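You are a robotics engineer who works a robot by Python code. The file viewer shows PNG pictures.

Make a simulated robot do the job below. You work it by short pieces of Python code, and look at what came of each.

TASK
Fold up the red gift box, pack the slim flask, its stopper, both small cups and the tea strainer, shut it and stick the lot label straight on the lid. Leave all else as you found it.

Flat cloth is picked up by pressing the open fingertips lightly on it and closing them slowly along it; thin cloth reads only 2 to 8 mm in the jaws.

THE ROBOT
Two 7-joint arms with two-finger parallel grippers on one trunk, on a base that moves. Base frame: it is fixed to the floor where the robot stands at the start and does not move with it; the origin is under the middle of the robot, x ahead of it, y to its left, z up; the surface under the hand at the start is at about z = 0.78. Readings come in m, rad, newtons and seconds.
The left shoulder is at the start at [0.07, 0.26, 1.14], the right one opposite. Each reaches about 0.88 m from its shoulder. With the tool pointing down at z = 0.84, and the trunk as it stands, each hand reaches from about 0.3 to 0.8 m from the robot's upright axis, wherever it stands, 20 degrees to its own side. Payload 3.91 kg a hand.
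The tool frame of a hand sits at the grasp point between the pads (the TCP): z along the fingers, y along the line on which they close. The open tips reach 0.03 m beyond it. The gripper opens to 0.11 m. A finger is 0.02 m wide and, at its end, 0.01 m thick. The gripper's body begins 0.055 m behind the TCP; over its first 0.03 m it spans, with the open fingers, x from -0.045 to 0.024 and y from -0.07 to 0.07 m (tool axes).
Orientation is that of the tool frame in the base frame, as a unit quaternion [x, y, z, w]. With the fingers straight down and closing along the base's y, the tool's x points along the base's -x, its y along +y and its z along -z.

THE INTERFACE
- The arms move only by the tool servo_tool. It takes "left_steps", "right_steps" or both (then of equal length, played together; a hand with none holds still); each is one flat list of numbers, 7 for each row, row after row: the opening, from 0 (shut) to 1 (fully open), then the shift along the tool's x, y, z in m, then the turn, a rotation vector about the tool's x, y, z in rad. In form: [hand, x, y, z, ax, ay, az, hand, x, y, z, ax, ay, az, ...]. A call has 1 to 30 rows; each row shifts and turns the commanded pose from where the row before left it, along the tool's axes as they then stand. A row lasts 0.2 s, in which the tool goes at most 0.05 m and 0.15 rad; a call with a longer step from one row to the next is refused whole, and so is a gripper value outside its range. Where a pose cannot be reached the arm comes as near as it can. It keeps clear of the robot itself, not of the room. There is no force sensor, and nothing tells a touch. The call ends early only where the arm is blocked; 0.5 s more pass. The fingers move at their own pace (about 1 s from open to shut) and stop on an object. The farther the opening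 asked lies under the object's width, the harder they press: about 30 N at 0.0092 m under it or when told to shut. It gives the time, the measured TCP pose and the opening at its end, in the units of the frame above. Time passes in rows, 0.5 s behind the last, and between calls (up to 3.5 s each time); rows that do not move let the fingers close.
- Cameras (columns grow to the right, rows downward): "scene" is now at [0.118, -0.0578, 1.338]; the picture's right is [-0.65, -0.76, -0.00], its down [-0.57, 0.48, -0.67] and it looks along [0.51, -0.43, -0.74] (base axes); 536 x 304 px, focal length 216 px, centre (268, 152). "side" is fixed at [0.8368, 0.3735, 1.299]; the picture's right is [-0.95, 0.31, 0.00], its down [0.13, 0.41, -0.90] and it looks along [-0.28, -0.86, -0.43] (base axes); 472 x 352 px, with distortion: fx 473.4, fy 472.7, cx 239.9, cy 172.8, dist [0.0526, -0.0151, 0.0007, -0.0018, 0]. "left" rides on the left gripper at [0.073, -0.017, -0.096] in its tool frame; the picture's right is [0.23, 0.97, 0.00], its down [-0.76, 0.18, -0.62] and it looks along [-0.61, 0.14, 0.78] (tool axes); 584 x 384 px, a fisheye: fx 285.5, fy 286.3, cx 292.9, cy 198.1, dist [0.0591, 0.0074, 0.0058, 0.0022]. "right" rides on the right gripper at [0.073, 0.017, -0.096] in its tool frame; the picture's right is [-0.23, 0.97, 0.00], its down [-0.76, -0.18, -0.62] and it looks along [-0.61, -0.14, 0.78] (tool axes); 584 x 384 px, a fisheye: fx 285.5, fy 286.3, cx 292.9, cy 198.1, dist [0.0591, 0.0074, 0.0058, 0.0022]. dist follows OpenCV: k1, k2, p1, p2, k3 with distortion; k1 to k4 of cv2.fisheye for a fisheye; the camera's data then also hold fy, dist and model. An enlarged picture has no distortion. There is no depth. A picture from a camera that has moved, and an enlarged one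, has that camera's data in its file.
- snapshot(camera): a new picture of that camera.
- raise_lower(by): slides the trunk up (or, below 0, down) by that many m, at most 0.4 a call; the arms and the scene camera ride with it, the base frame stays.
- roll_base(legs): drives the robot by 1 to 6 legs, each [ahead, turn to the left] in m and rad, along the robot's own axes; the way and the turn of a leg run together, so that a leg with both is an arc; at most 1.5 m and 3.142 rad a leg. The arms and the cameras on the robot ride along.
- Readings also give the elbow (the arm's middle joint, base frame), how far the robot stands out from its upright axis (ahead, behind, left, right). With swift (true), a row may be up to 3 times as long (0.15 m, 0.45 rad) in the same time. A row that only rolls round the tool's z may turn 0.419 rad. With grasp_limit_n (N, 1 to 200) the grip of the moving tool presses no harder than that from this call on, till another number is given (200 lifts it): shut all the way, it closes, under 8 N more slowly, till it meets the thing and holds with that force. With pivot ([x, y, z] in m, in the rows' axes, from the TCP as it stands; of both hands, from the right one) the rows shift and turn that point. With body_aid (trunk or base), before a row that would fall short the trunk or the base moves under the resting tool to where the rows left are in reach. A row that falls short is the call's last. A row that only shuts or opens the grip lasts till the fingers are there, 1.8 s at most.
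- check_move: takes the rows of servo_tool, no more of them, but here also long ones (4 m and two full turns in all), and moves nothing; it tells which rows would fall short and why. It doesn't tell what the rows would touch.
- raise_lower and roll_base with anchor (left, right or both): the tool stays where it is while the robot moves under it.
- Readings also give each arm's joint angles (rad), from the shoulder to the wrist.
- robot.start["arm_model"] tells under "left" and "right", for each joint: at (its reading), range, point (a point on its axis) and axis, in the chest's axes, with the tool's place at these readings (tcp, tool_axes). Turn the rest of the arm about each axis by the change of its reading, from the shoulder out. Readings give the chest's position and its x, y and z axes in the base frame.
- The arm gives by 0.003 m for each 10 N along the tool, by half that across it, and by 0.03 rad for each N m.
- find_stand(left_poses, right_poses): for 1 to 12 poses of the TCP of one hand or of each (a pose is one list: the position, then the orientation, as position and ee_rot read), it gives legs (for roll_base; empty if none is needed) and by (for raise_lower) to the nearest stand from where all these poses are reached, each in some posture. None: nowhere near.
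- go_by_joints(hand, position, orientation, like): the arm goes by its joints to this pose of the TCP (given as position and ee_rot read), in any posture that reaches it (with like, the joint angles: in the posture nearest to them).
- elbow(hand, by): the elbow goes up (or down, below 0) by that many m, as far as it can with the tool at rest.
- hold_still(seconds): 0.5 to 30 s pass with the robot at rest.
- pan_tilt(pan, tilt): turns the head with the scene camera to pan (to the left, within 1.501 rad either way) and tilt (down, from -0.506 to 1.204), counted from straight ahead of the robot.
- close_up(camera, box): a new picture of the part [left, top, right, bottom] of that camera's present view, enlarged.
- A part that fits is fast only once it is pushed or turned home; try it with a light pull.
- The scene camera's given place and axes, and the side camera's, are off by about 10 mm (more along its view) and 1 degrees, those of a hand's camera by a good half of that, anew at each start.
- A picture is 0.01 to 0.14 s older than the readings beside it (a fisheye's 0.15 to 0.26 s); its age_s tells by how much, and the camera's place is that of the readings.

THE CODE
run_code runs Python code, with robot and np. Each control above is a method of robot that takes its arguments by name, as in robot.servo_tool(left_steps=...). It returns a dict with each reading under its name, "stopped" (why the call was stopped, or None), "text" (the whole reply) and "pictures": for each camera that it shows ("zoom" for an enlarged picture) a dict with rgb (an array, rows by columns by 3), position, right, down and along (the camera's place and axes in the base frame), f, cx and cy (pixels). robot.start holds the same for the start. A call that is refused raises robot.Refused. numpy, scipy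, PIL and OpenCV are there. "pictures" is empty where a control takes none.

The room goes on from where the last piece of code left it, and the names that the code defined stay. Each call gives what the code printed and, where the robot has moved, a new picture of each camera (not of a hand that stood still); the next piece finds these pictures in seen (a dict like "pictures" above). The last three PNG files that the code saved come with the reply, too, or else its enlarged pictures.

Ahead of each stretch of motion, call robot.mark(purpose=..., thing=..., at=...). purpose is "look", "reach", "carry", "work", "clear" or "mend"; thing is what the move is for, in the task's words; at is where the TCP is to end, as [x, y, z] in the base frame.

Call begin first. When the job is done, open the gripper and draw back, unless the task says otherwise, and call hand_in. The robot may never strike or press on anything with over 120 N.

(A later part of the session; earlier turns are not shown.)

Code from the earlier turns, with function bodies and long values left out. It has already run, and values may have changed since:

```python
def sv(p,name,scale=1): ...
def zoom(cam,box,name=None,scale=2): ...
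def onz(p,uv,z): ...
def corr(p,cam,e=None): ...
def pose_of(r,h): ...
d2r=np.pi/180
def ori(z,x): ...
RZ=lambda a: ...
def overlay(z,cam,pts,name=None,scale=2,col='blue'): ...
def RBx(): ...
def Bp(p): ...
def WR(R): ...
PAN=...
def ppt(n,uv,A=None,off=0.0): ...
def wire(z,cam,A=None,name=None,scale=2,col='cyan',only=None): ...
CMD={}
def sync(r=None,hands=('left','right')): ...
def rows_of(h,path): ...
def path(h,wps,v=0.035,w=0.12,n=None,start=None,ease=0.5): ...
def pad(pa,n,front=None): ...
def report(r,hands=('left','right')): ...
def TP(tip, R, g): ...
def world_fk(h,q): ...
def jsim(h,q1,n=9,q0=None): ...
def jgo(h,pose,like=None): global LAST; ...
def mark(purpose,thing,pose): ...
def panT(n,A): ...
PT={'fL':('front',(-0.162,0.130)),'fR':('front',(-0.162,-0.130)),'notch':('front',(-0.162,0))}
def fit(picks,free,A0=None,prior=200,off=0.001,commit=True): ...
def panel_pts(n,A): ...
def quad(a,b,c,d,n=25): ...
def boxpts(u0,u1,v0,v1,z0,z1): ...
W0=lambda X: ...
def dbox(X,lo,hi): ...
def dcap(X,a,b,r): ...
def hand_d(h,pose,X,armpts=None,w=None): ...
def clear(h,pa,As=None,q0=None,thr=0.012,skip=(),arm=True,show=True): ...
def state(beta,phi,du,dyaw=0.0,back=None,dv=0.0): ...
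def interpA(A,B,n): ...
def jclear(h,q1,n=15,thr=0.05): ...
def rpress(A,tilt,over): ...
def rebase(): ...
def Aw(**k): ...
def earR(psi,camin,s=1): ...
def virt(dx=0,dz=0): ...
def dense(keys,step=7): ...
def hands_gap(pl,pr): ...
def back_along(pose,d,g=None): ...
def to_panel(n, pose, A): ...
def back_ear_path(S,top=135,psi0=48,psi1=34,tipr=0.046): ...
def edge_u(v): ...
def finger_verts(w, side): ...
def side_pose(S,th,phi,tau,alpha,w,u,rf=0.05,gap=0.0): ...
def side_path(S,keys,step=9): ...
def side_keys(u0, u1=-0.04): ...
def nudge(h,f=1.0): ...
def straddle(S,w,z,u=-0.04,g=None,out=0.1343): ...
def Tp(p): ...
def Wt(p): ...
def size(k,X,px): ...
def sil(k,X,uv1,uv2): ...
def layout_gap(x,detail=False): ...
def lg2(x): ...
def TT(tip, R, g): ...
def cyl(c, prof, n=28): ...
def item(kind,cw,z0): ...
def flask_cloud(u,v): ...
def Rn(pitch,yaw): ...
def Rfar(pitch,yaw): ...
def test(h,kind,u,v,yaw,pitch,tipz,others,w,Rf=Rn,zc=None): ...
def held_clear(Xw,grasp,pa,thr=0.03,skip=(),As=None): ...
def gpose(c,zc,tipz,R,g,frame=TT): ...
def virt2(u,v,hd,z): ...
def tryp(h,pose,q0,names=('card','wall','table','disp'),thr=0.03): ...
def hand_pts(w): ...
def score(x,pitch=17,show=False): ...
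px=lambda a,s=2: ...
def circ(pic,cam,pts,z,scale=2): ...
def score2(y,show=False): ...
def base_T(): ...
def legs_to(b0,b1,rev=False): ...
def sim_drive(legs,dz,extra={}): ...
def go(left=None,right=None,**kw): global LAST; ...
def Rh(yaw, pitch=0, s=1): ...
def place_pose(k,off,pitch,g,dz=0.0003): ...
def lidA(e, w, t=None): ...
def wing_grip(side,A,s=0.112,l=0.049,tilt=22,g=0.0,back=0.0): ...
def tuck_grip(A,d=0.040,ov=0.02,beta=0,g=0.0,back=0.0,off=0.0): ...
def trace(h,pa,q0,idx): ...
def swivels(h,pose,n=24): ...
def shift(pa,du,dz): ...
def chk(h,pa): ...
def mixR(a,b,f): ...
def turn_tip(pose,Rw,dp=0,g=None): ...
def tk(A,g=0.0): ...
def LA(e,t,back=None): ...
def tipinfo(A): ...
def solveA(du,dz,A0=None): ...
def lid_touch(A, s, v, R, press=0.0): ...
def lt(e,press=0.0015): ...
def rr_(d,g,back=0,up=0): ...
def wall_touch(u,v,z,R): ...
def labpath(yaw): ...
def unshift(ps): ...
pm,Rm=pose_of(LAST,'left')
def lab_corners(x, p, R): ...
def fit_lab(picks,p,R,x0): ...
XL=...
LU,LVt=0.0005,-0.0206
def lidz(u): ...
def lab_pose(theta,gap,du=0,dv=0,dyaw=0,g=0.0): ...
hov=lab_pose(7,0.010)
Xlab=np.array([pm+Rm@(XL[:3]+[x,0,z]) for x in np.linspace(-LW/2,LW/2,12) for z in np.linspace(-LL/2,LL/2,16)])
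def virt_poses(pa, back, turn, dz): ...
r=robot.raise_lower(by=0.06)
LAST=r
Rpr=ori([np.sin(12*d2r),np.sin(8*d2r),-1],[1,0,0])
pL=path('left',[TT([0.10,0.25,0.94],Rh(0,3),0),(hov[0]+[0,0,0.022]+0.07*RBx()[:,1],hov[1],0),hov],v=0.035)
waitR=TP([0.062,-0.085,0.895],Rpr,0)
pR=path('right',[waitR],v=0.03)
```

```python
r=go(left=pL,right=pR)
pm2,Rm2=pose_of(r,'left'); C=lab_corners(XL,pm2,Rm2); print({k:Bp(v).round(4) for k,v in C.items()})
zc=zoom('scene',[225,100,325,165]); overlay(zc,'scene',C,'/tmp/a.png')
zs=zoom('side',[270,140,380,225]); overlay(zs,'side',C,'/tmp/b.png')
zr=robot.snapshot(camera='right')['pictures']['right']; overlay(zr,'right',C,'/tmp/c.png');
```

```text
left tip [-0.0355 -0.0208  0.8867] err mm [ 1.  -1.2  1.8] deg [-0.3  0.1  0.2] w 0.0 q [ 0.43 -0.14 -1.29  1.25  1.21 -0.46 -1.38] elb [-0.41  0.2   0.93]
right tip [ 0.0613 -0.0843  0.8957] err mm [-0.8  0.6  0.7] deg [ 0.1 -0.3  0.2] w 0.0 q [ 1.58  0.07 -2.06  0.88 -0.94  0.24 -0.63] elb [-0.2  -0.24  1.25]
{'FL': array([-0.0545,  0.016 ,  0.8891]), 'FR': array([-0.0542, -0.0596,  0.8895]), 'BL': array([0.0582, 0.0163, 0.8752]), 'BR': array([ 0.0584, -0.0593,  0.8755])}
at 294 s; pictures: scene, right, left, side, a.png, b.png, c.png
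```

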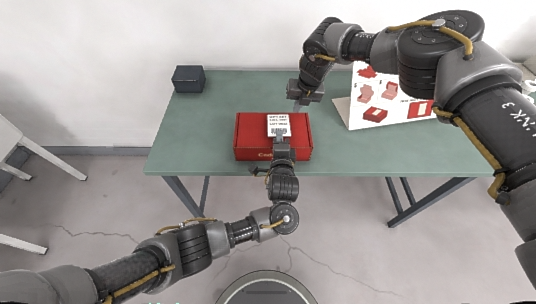

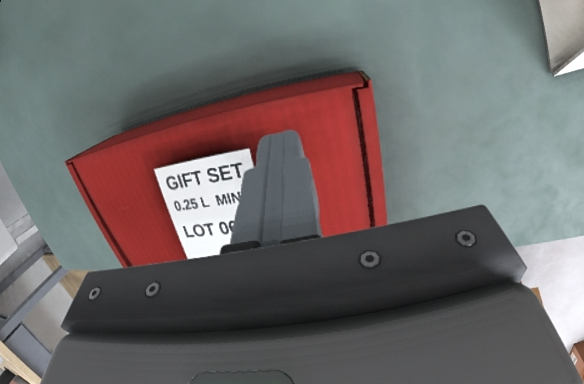

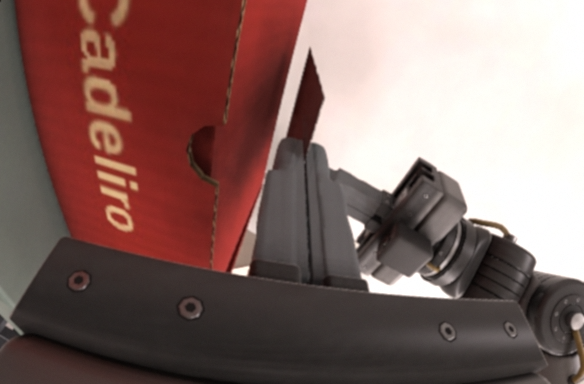

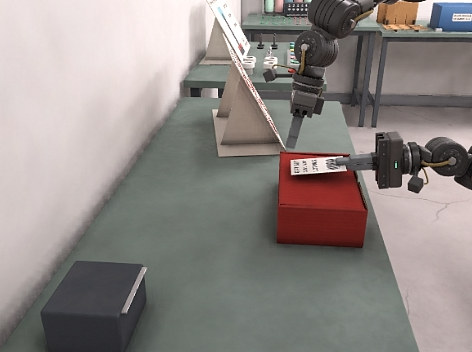

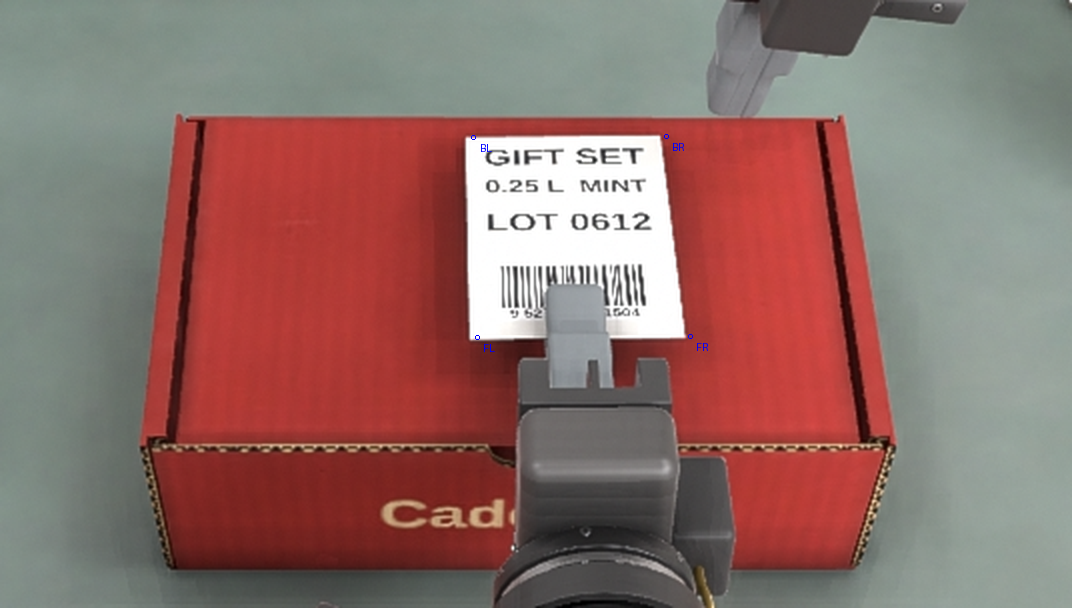

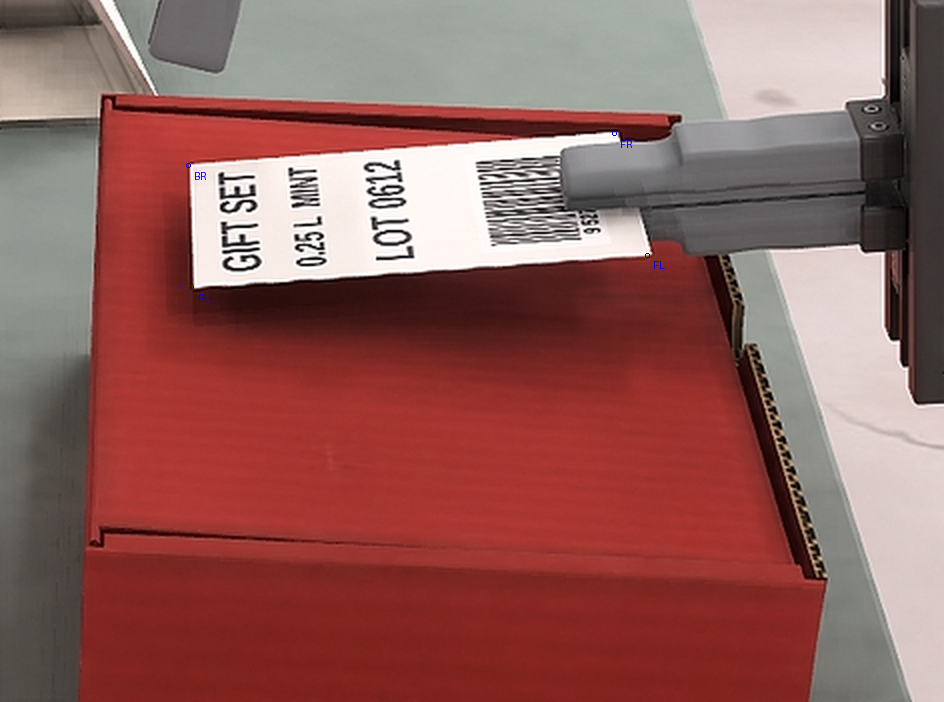

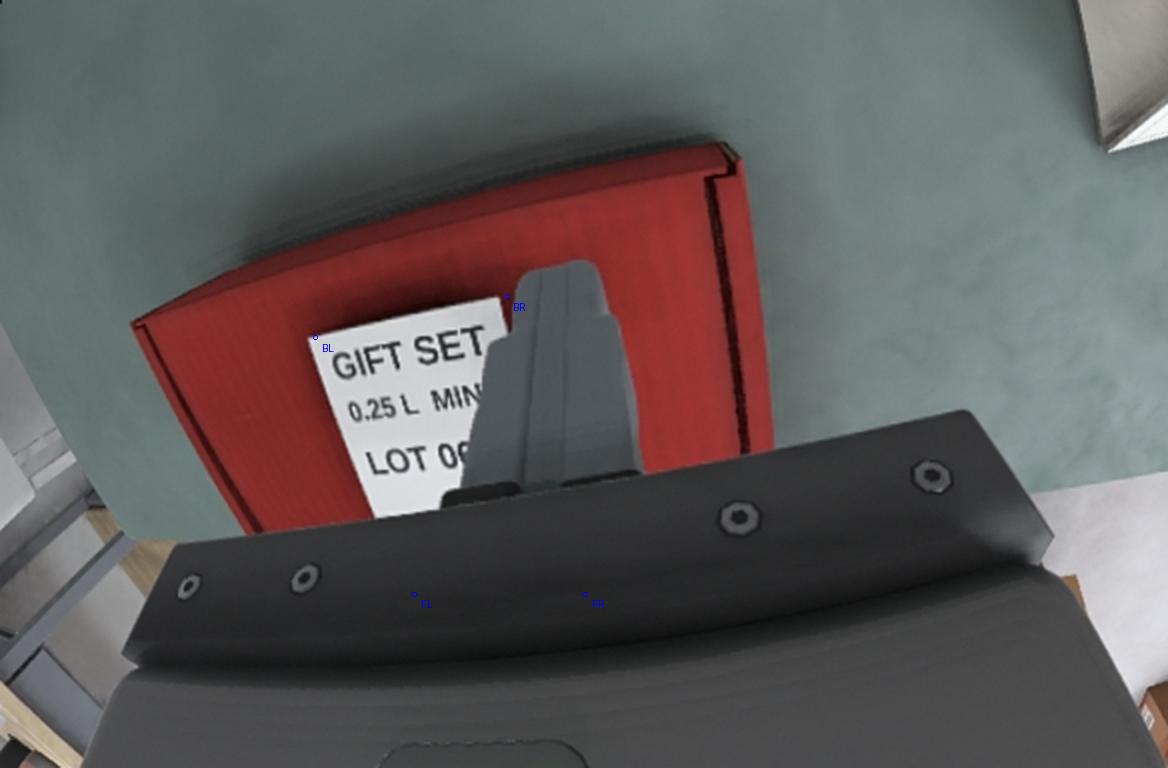

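```python
q=corr(zc,'scene')
def P_(uv,z): return Bp(onz(q,px([uv]),z)[0])
bl,br=P_((179,115),0.8655),P_((842,115),0.8655); fl,fr=P_((150,447),0.8603),P_((886,445),0.8603); lb,rb=P_((203,122),0.864),P_((817,122),0.864); lf,rf=P_((176,441),0.860),P_((860,439),0.860)
print(np.round([bl,br,fl,fr,lb,rb,lf,rf],4))
yb=np.degrees(np.mean([-np.arctan2(*(bl-br)[[0,1]]),-np.arctan2(*(fl-fr)[[0,1]]),np.arctan2(*((lb+rb)-(lf+rf))[[1,0]])])); cb=(lb+rb+lf+rf)/4
L={k:P_(uv,Bp(C[k])[2]) for k,uv in dict(BL=(466,137),BR=(661,135),FL=(470,339),FR=(685,337)).items()}; print({k:v.round(4) for k,v in L.items()})
ys=[-np.arctan2(*(L['BL']-L['BR'])[[0,1]]),-np.arctan2(*(L['FL']-L['FR'])[[0,1]]),np.arctan2(*(L['BL']-L['FL'])[[1,0]]),np.arctan2(*(L['BR']-L['FR'])[[1,0]])]
print('box yaw',yb,'label yaws',np.degrees(ys),'centre offset',(np.mean(list(L.values()),0)-cb).round(4))
```

```text
[[ 0.0802  0.1343  0.8655]
 [ 0.0808 -0.1325  0.8655]
 [-0.0813  0.133   0.8603]
 [-0.0805 -0.131   0.8603]
 [ 0.0778  0.1247  0.864 ]
 [ 0.0783 -0.1224  0.864 ]
 [-0.0784  0.124   0.86  ]
 [-0.0776 -0.122   0.86  ]]
{'BL': array([0.0585, 0.0193, 0.8752]), 'BR': array([ 0.0594, -0.0573,  0.8755]), 'FL': array([-0.0551,  0.0186,  0.8891]), 'FR': array([-0.0544, -0.0576,  0.8895])}
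box yaw 0.12095208061257938 label yaws [0.6812 0.4999 0.336  0.1722] centre offset [ 0.0021 -0.0203  0.0203]
at 294 s; pictures: none, as the robot has not moved
```

```python
c=CMD['left']; cen=c[0]+c[1]@XL[:3]; Rn_=RZ(-0.3)@c[1]
def lpose(dz): 
    return (cen+RBx()@np.array([-0.0015,0,dz])-Rn_@XL[:3],Rn_,0.0)
pL=[lpose(-0.003),lpose(-0.007),lpose(-0.010),lpose(-0.0112)]
def touch(u,v,z,R):
    cs=np.array([[x,y,0] for x in (-0.009,0.009) for y in (-0.006,0.006)])@R.T; k=np.argmin(cs[:,2]); return TP(np.array([u,v,z])-cs[k]*[1,0,1],R,0.0)
prs=touch(0.046,LVt,0.8653-0.0025,Rpr); abv=(prs[0]+[0,0,0.016],prs[1],0)
pR=path('right',[(abv[0]+[0,0,0.012]-0.02*RBx()[:,1],abv[1],0),abv],n=6); pR+=path('right',[prs],n=4,start=abv)
clear('left',[(pL[-1][0]+[0,0,0.0018],pL[-1][1],0)],thr=0.02,arm=False); hands_gap(pL,pR)
mark('carry','lot label',pL[-1])
r=go(left=pL,right=pR)
zc=zoom('scene',[225,100,325,165],'/tmp/a.png'); zs=zoom('side',[275,140,375,215],'/tmp/b.png'); zl=zoom('left',[200,20,400,280],'/tmp/c.png',1)
```

```text
left 1 rows; ik err 0 finger-lid 4@0; finger-front 5@0; finger-tuck 5@0
gap between hands 68 mm
left tip [-0.0367 -0.0198  0.8769] err mm [ 1.4 -0.3  3.3] deg [-0.2  0.3  0. ] w 0.0 q [ 0.42 -0.13 -1.29  1.23  1.19 -0.44 -1.35] elb [-0.41  0.2   0.93]
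right tip [ 0.0538 -0.02    0.8679] err mm [-1.1  0.5  2.5] deg [ 0.1 -0.3  0.2] w 0.0 q [ 1.51 -0.1  -2.09  0.7  -0.93  0.25 -0.61] elb [-0.2  -0.18  1.23]
at 296 s; pictures: scene, right, left, side, a.png, b.png, c.png
```

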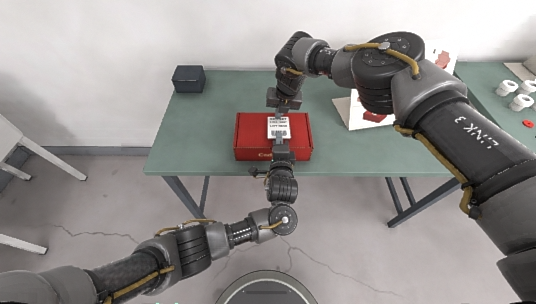

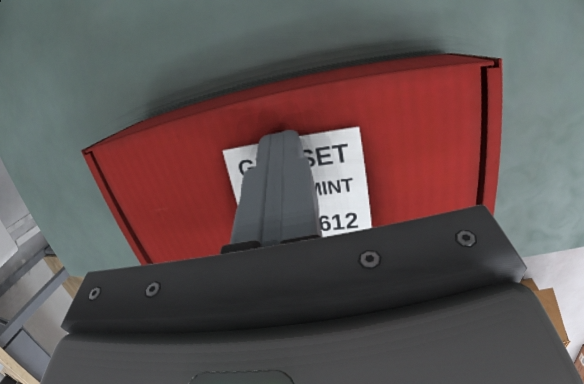

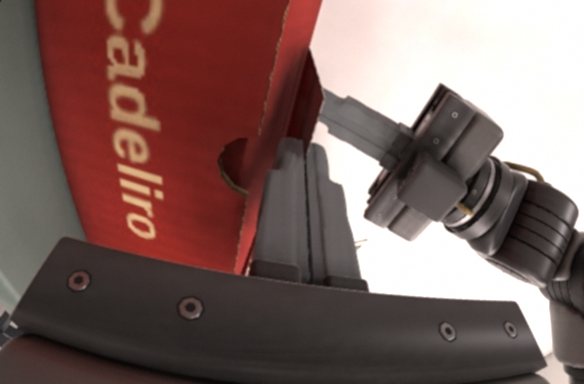

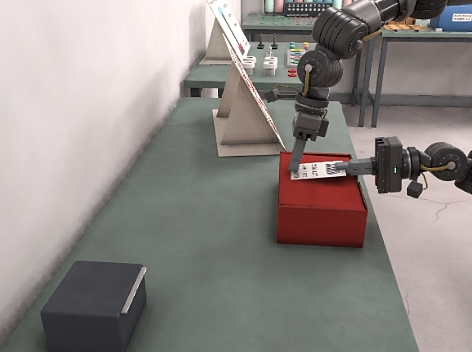

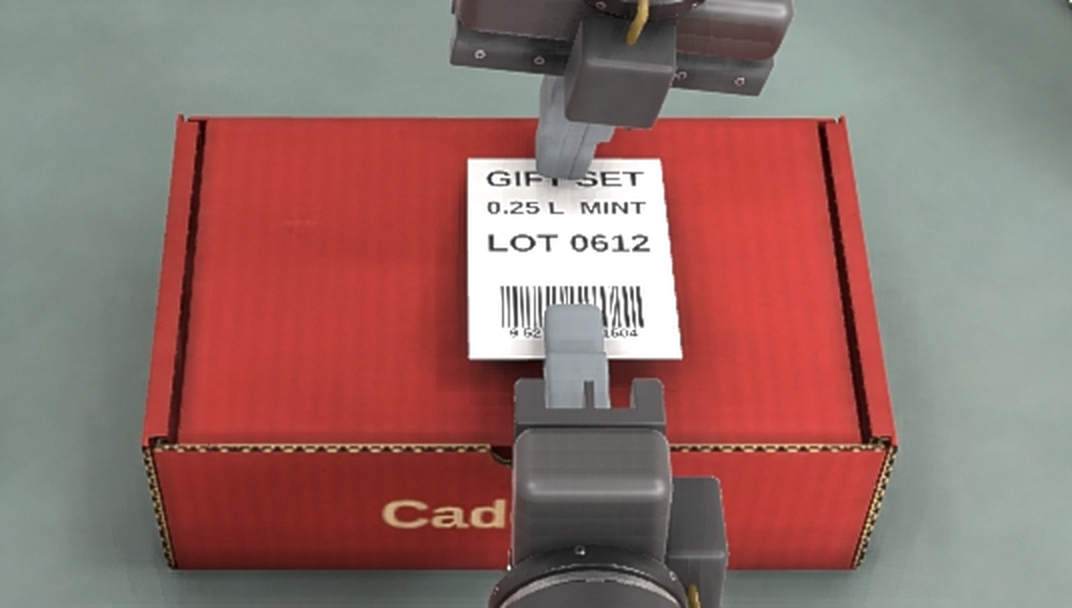

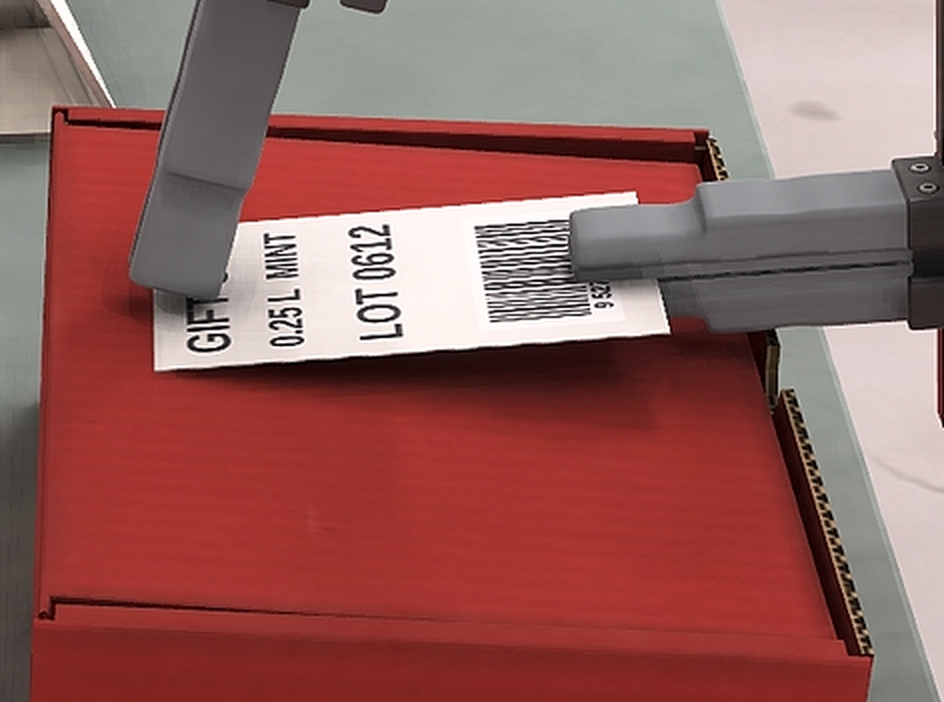

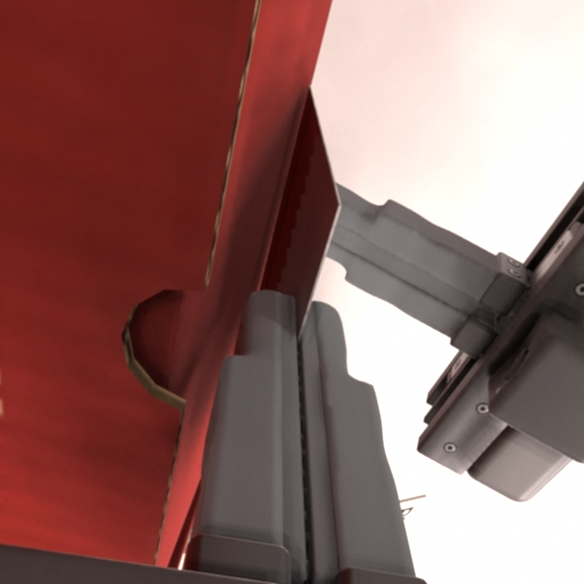

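```python
c=CMD['left']; up=np.array([0,0,1.0])
o=(c[0]+0.002*up,c[1],0.075)
pL=[(c[0]+0.0005*up,c[1],0.075),o,o]+[(o[0]-d*RBx()[:,0],c[1],0.075) for d in (0.004,0.011,0.019,0.028,0.038,0.044)]
cr=CMD['right']; pR=[(cr[0]-d*up,cr[1],0) for d in (0.0005,0.0005,0.0005,0.0005,0.0008,0.0012,0.0018,0.0022,0.0022)]
print(robot.check_move(left_steps=rows_of('left',pL))['text'])
mark('clear','lot label',pL[-1])
r=go(left=pL,right=pR)
zc=zoom('scene',[225,100,325,165],'/tmp/a.png'); zs=zoom('side',[275,140,375,215],'/tmp/b.png'); zl=zoom('left',[180,0,400,240],'/tmp/c.png',1)
```

```text
every row is in reach
left tip [-0.0822 -0.02    0.8777] err mm [-0.2 -0.4  1.9] deg [-0.2 -0.1 -0.1] w 0.0078 q [ 0.38 -0.11 -1.38  1.33  1.32 -0.44 -1.43] elb [-0.43  0.21  0.92]
right tip [ 0.0532 -0.02    0.8661] err mm [-1.8  0.6  2.9] deg [ 0.1 -0.3  0.2] w 0.0 q [ 1.5  -0.1  -2.09  0.7  -0.92  0.26 -0.61] elb [-0.2  -0.18  1.23]
at 298 s; pictures: scene, left, side, a.png, b.png, c.png
```

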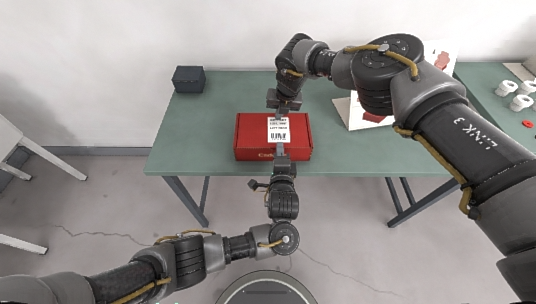

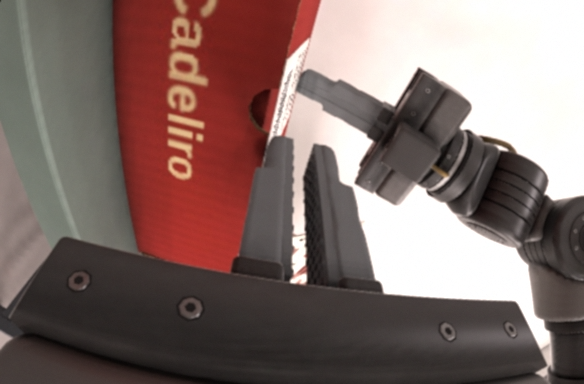

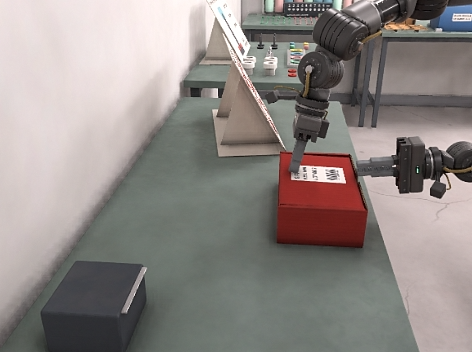

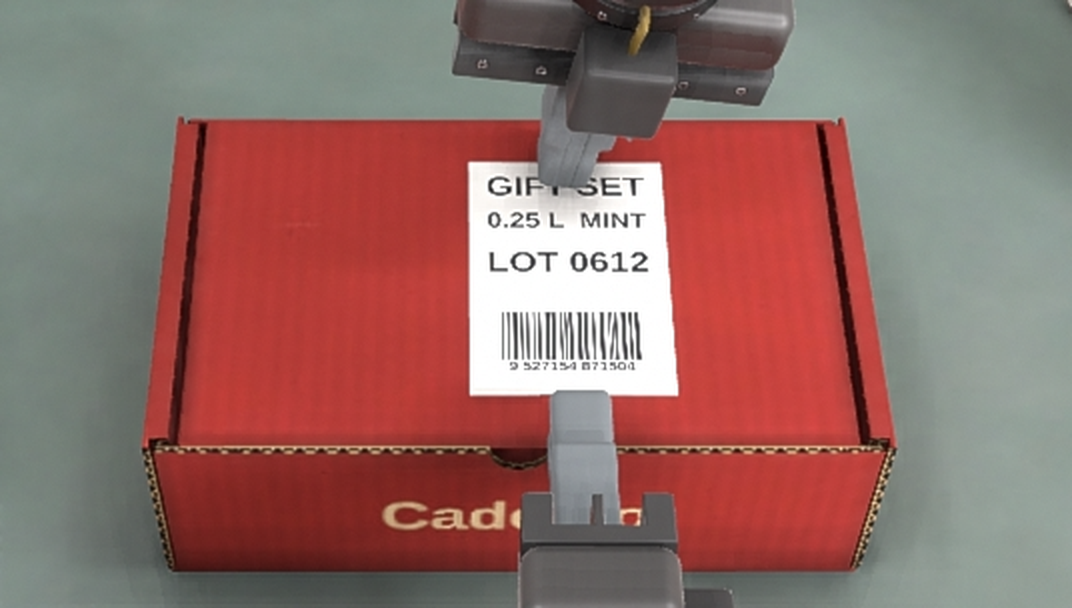

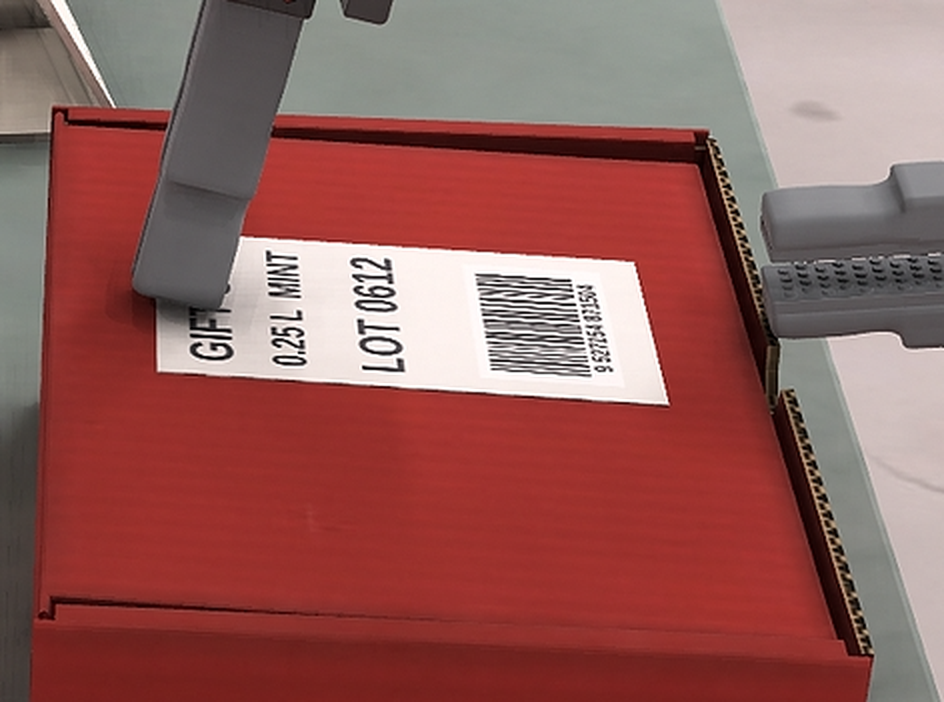

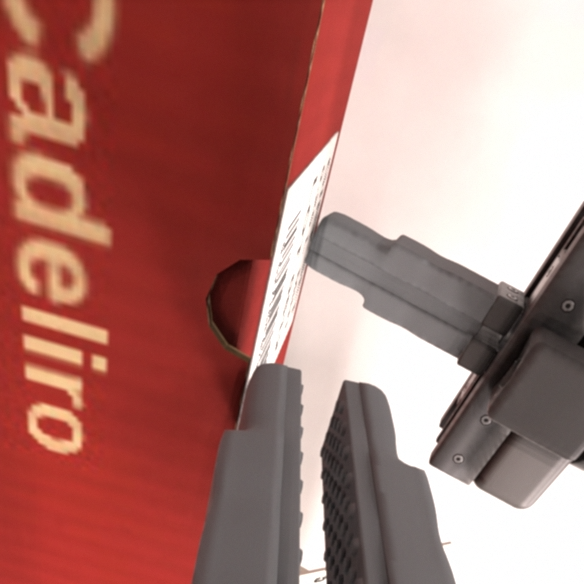

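```python
Rq=ori([np.sin(9*d2r),0,-1],[1,0,0])
def tq(u,press,g=0.0,R=Rq): 
    p=touch(u,LVt,lidz(u)+0.0003-press,R); return (p[0],p[1],g)
cr=CMD['right']
pR=[(cr[0]+[0,0,0.005],cr[1],0)]+path('right',[tq(0.018,-0.009),tq(0.0,-0.004)],n=4,start=(cr[0]+[0,0,0.005],cr[1],0))+[tq(0,0.0),tq(0,0.003),tq(0,0.005),tq(0,0.005),tq(0,0.005),tq(0,0.005),tq(0,0.0035),tq(-0.004,0.003),tq(-0.008,0.003),tq(-0.012,0.003)]
c=CMD['left']
restL=TP([-0.10,0.27,0.97],Rh(0,15),0.8)
pL=path('left',[(c[0]+RBx()@np.array([-0.012,0.03,0.02]),c[1],0.2),restL],v=0.035)
clear('left',pL,thr=0.015); hands_gap(pL,pR); n=max(len(pL),len(pR))
t_=robot.check_move(left_steps=rows_of('left',pad(pL,n)),right_steps=rows_of('right',pad(pR,n)))['text']; print(t_); assert 'every row' in t_
mark('work','lot label',pR[-1])
r=go(left=pL,right=pR)
zc=zoom('scene',[225,100,325,165],'/tmp/a.png'); zs=zoom('side',[275,140,375,215],'/tmp/b.png');
```

```text
left 11 rows; ik err 0.0 finger-front 10@0; finger-tuck 14@0; finger-lid 14@0
   qmin [ 0.19 -0.07 -1.36  1.42  1.07 -0.85 -1.87] qmax [ 0.36  0.6  -0.96  2.25  1.35 -0.45 -1.49]
gap between hands 82 mm
every row is in reach
left tip [-0.1     0.2688  0.9715] err mm [ 0.  -1.2  1.4] deg [-0.3 -0.1  0. ] w 0.0879 q [ 0.19  0.58 -0.91  2.26  1.04 -0.85 -1.57] elb [-0.49  0.47  0.95]
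right tip [-0.0048 -0.0199  0.8627] err mm [-1.7  0.7  2.1] deg [ 0.  -0.1  0. ] w 0.0 q [ 1.54 -0.09 -2.06  0.96 -1.08  0.1  -0.46] elb [-0.2  -0.18  1.24]
at 302 s; pictures: scene, right, left, side, a.png, b.png
```

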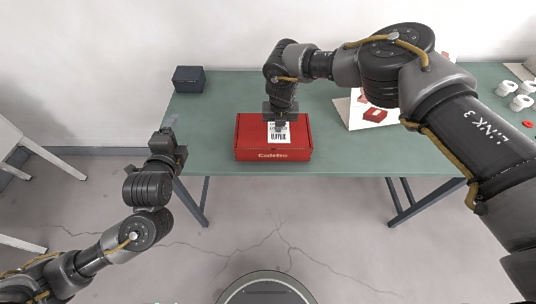

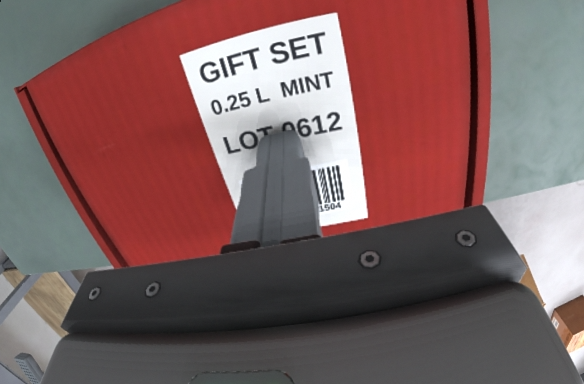

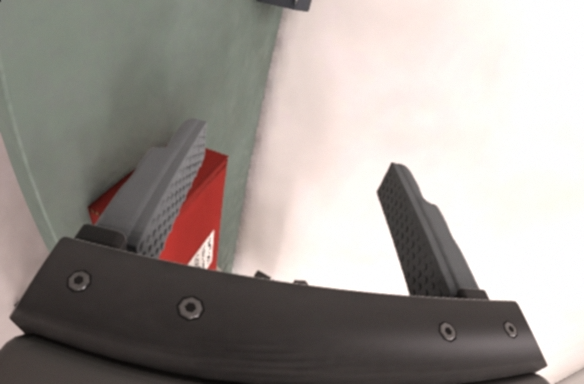

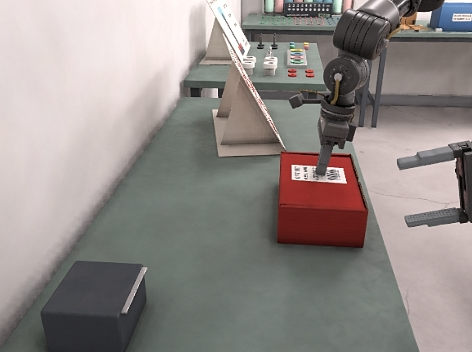

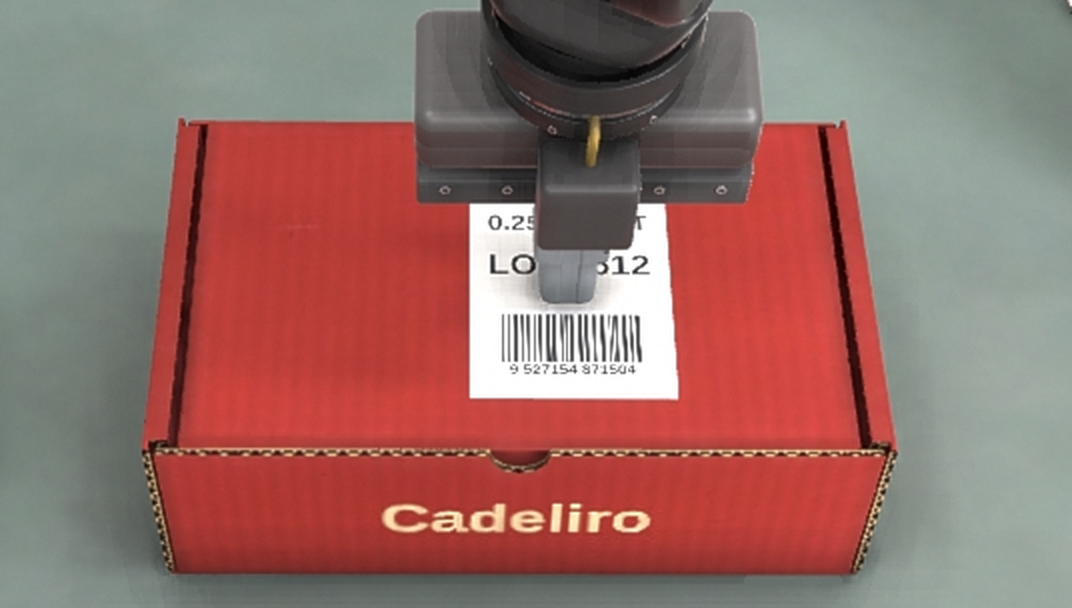

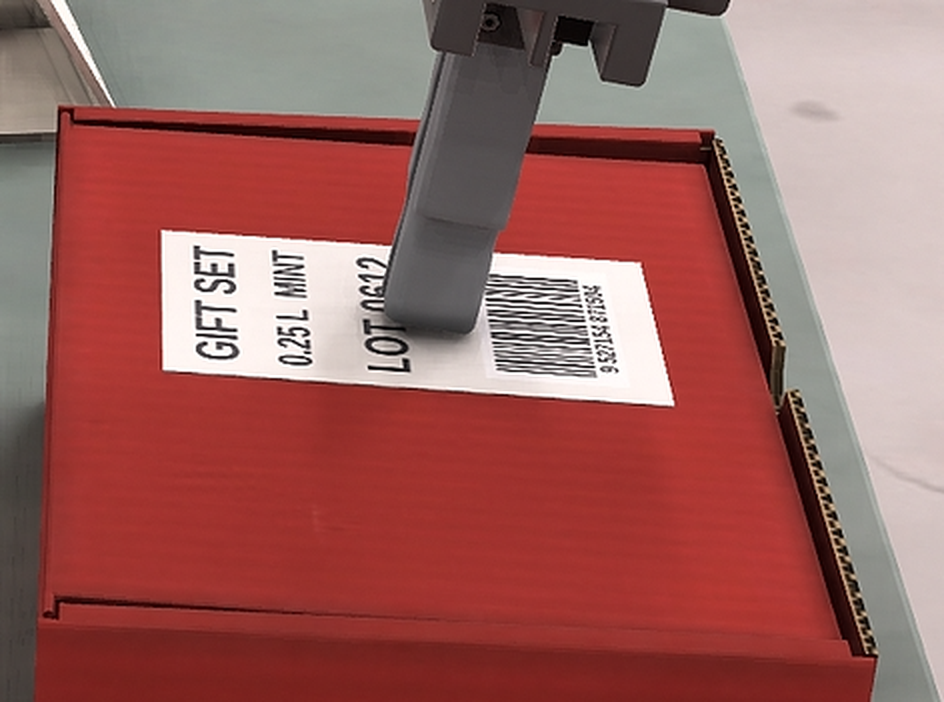

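```python
LUs=-0.0012
def tq2(u,press,g,pit): return tq(u+LUs,press,g,ori([np.sin(pit*d2r),0,-1],[1,0,0]))
pR=[tq2(u,0.0038,0,9) for u in (-0.02,-0.03,-0.04,-0.047,-0.048)]+[tq2(-0.048,-0.002,0.0,9),tq2(-0.048,-0.003,0.38,9),tq2(-0.048,-0.003,0.38,9),tq2(-0.048,-0.002,0.38,9),tq2(-0.048,0.002,0.38,9),tq2(-0.047,0.0038,0.38,9)]
pR+=[tq2(u,0.0038,0.38,9+4*k/8) for k,u in enumerate(np.linspace(-0.038,0.047,9))]+[tq2(0.047,0.0038,0.38,13)]
restR=TP([-0.04,-0.22,0.99],Rfar(13,0),0.8)
pR2=path('right',[tq2(0.043,-0.03,0.45,13),restR],v=0.035,start=pR[-1])
t_=robot.check_move(right_steps=rows_of('right',pR))['text']; print(t_); assert 'every row' in t_
clear('right',pR2,thr=0.02)
mark('work','lot label',pR[-1])
r=go(right=pR)
mark('clear','red gift box',restR)
r=go(right=pR2)
zc=zoom('scene',[225,100,325,165],'/tmp/a.png'); zs=zoom('side',[265,140,385,255],'/tmp/b.png');
```

```text
every row is in reach
right 10 rows; ik err 0.0 finger-lid 16@0
   qmin [ 1.51 -0.22 -2.16  0.56 -1.22 -0.03 -0.64] qmax [ 1.8   0.52 -1.91  1.64 -1.05  0.27 -0.44]
right tip [ 0.0523 -0.0189  0.8647] err mm [-2.3  1.7  2.8] deg [-0.1 -0.1  0. ] w 0.0421 q [ 1.5  -0.23 -2.23  0.56 -0.99  0.3  -0.59] elb [-0.22 -0.13  1.22]
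right tip [-0.0411 -0.2188  0.9888] err mm [-1.3  1.2 -1.2] deg [ 0.1 -0.3 -0.1] w 0.0884 q [ 1.83  0.51 -1.98  1.66 -1.17 -0.02 -0.44] elb [-0.24 -0.4   1.34]
at 309 s; pictures: scene, right, side, a.png, b.png
```

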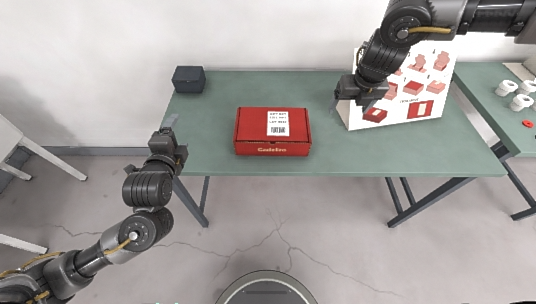

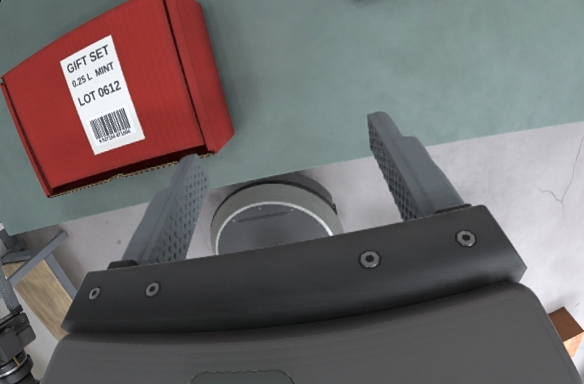

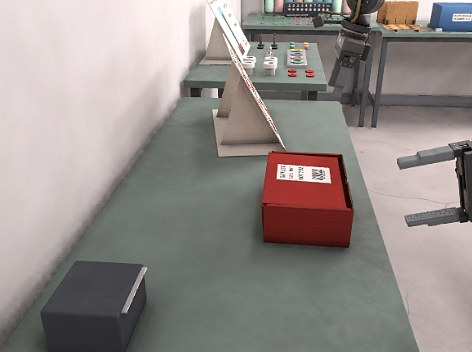

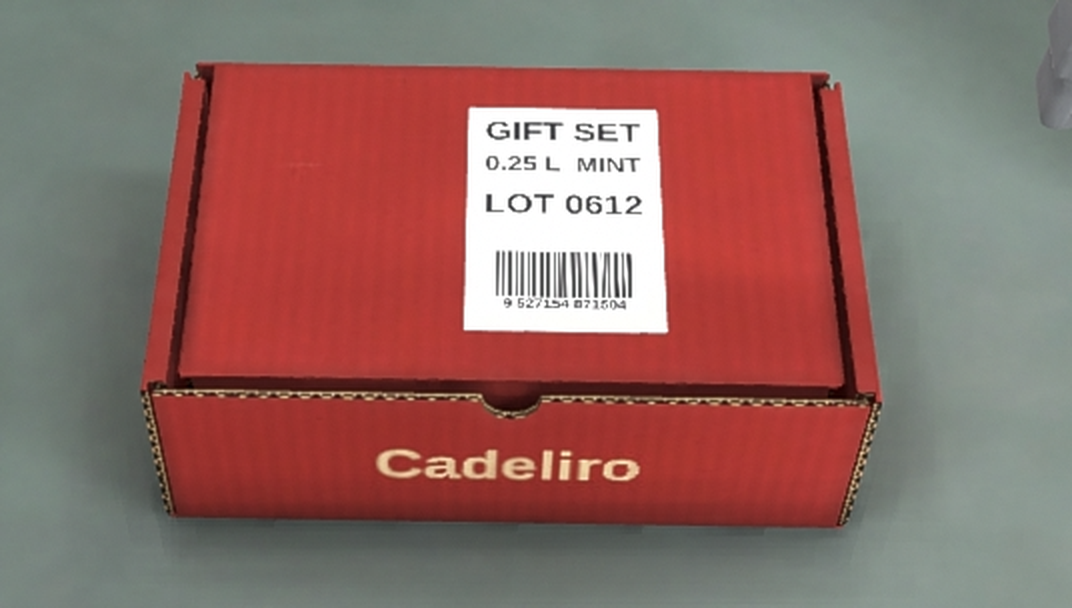

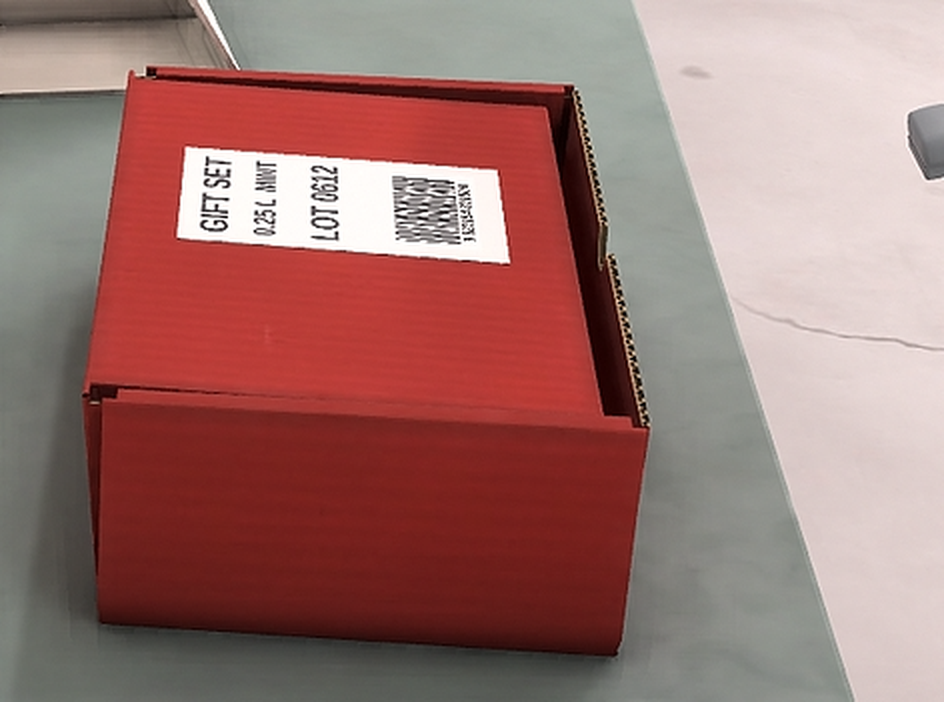

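```python
zc2=zoom('scene',[225,100,325,165],'/tmp/zc2.png',2)
s=robot.snapshot(camera='side')['pictures']['side']; sv(s,'/tmp/side_full.png',2)
print(zs['rgb'].shape, zs['f'], zs['cx'], zs['cy'])
sv(zs,'/tmp/zs_old.png',2)
print(PT.keys()); print(PAN.keys())
```

```text
(351, 472, 3) 1444.0 -23.0 100.0
dict_keys(['fL', 'fR', 'notch', 'sLF', 'sLB', 'FL', 'BL', 'hL', 'lL', 'wL1', 'wL2', 'eLF1', 'eLF2', 'eLB1', 'eLB2', 'eLF0', 'eLB0', 'bL', 'oLF', 'oLB', 'iLF', 'iLB', 'jLF', 'jLB', 'tL', 'sRF', 'sRB', 'FR', 'BR', 'hR', 'lR', 'wR1', 'wR2', 'eRF1', 'eRF2', 'eRB1', 'eRB2', 'eRF0', 'eRB0', 'bR', 'oRF', 'oRB', 'iRF', 'iRB', 'jRF', 'jRB', 'tR', 'sLBf', 'sRBf', 'sLFb', 'sRFb', 'oRF0', 'oLF0', 'tM', 'tL2', 'tR2', 'tq1', 'tq2'])
dict_keys(['base', 'front', 'back', 'lid', 'tuck', 'eFL', 'eBL', 'outL', 'topL', 'inL', 'wL', 'eFR', 'eBR', 'outR', 'topR', 'inR', 'wR'])
at 309 s; pictures: zc2.png, side_full.png, zs_old.png
```

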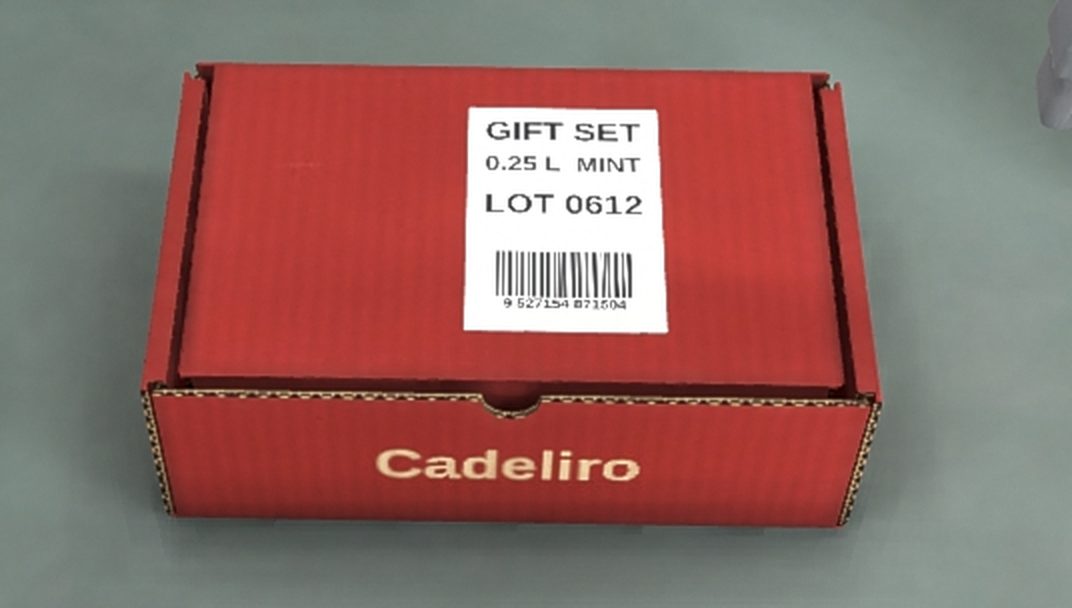

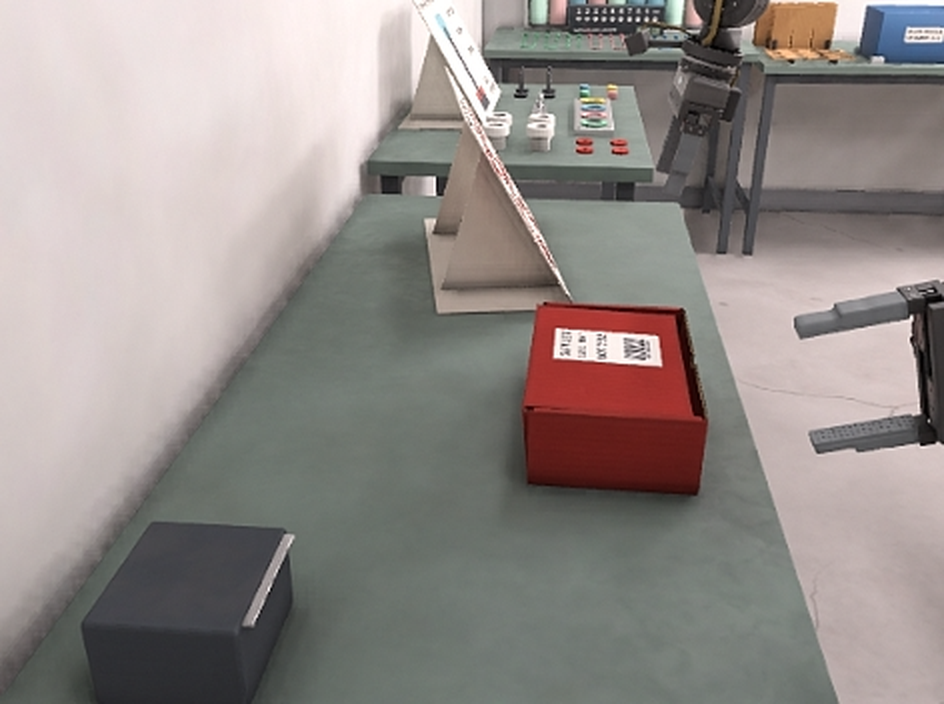

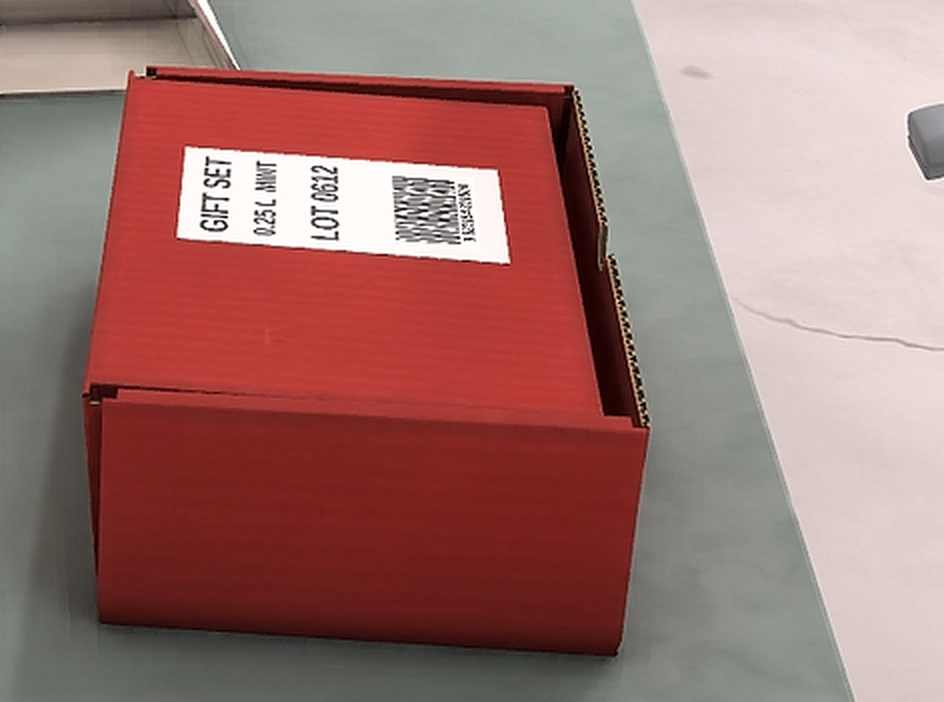

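```python
picks=[(zc2,'scene',2,{'fL':(151,393),'fR':(871,402),'oLB':(187,74),'oRB':(840,84),'lL':(181,376),'lR':(843,386),'hL':(198,63),'hR':(828,74),'oLF0':(168,515),'oRF0':(846,526)}),
       (zs,'side',2,{'oLF':(648,429),'oLB':(103,402),'oLF0':(617,653),'hL':(86,393),'lL':(604,416),'lR':(549,108),'hR':(131,73),'oRF':(573,87)})]
A=fit(picks,['du','dv','dyaw','front','back','lid'],off=0.0,commit=False)
wire(zc2,'scene',A,'/tmp/w1.png',2,only=['front','back','lid','outL','outR'])
wire(zs,'side',A,'/tmp/w2.png',2,only=['front','back','lid','outL','outR'])
for n in ['fL','fR','hL','hR','lL','lR','oLF','oLB','oRF','oRB','BL','FL','tL','wL1','wL2']:
    print(n, ppt(*PT[n],A,0).round(4))
```

```text
rms 2.62 du 22.7±0.3, dv 1.2±0.4, dyaw -1.2±0.1, front 91.7±0.6, back 87.7±0.4, lid 93.5±0.5
fL [-0.0557  0.1329  0.8603]
fR [-0.061  -0.1271  0.8603]
hL [0.112  0.1219 0.8627]
hR [ 0.107  -0.123   0.8627]
lL [-0.0454  0.1252  0.8595]
lR [-0.0505 -0.1198  0.8595]
oLF [-0.0568  0.1354  0.864 ]
oLB [0.1077 0.132  0.864 ]
oRF [-0.0623 -0.1295  0.864 ]
oRB [ 0.1023 -0.1329  0.864 ]
BL [0.1089 0.1295 0.7818]
FL [-0.0581  0.1329  0.7818]
tL [-0.0466  0.1167  0.7885]
wL1 [-0.0117  0.1232  0.789 ]
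wL2 [0.046  0.1221 0.7902]
at 309 s; pictures: w1.png, w2.png
```

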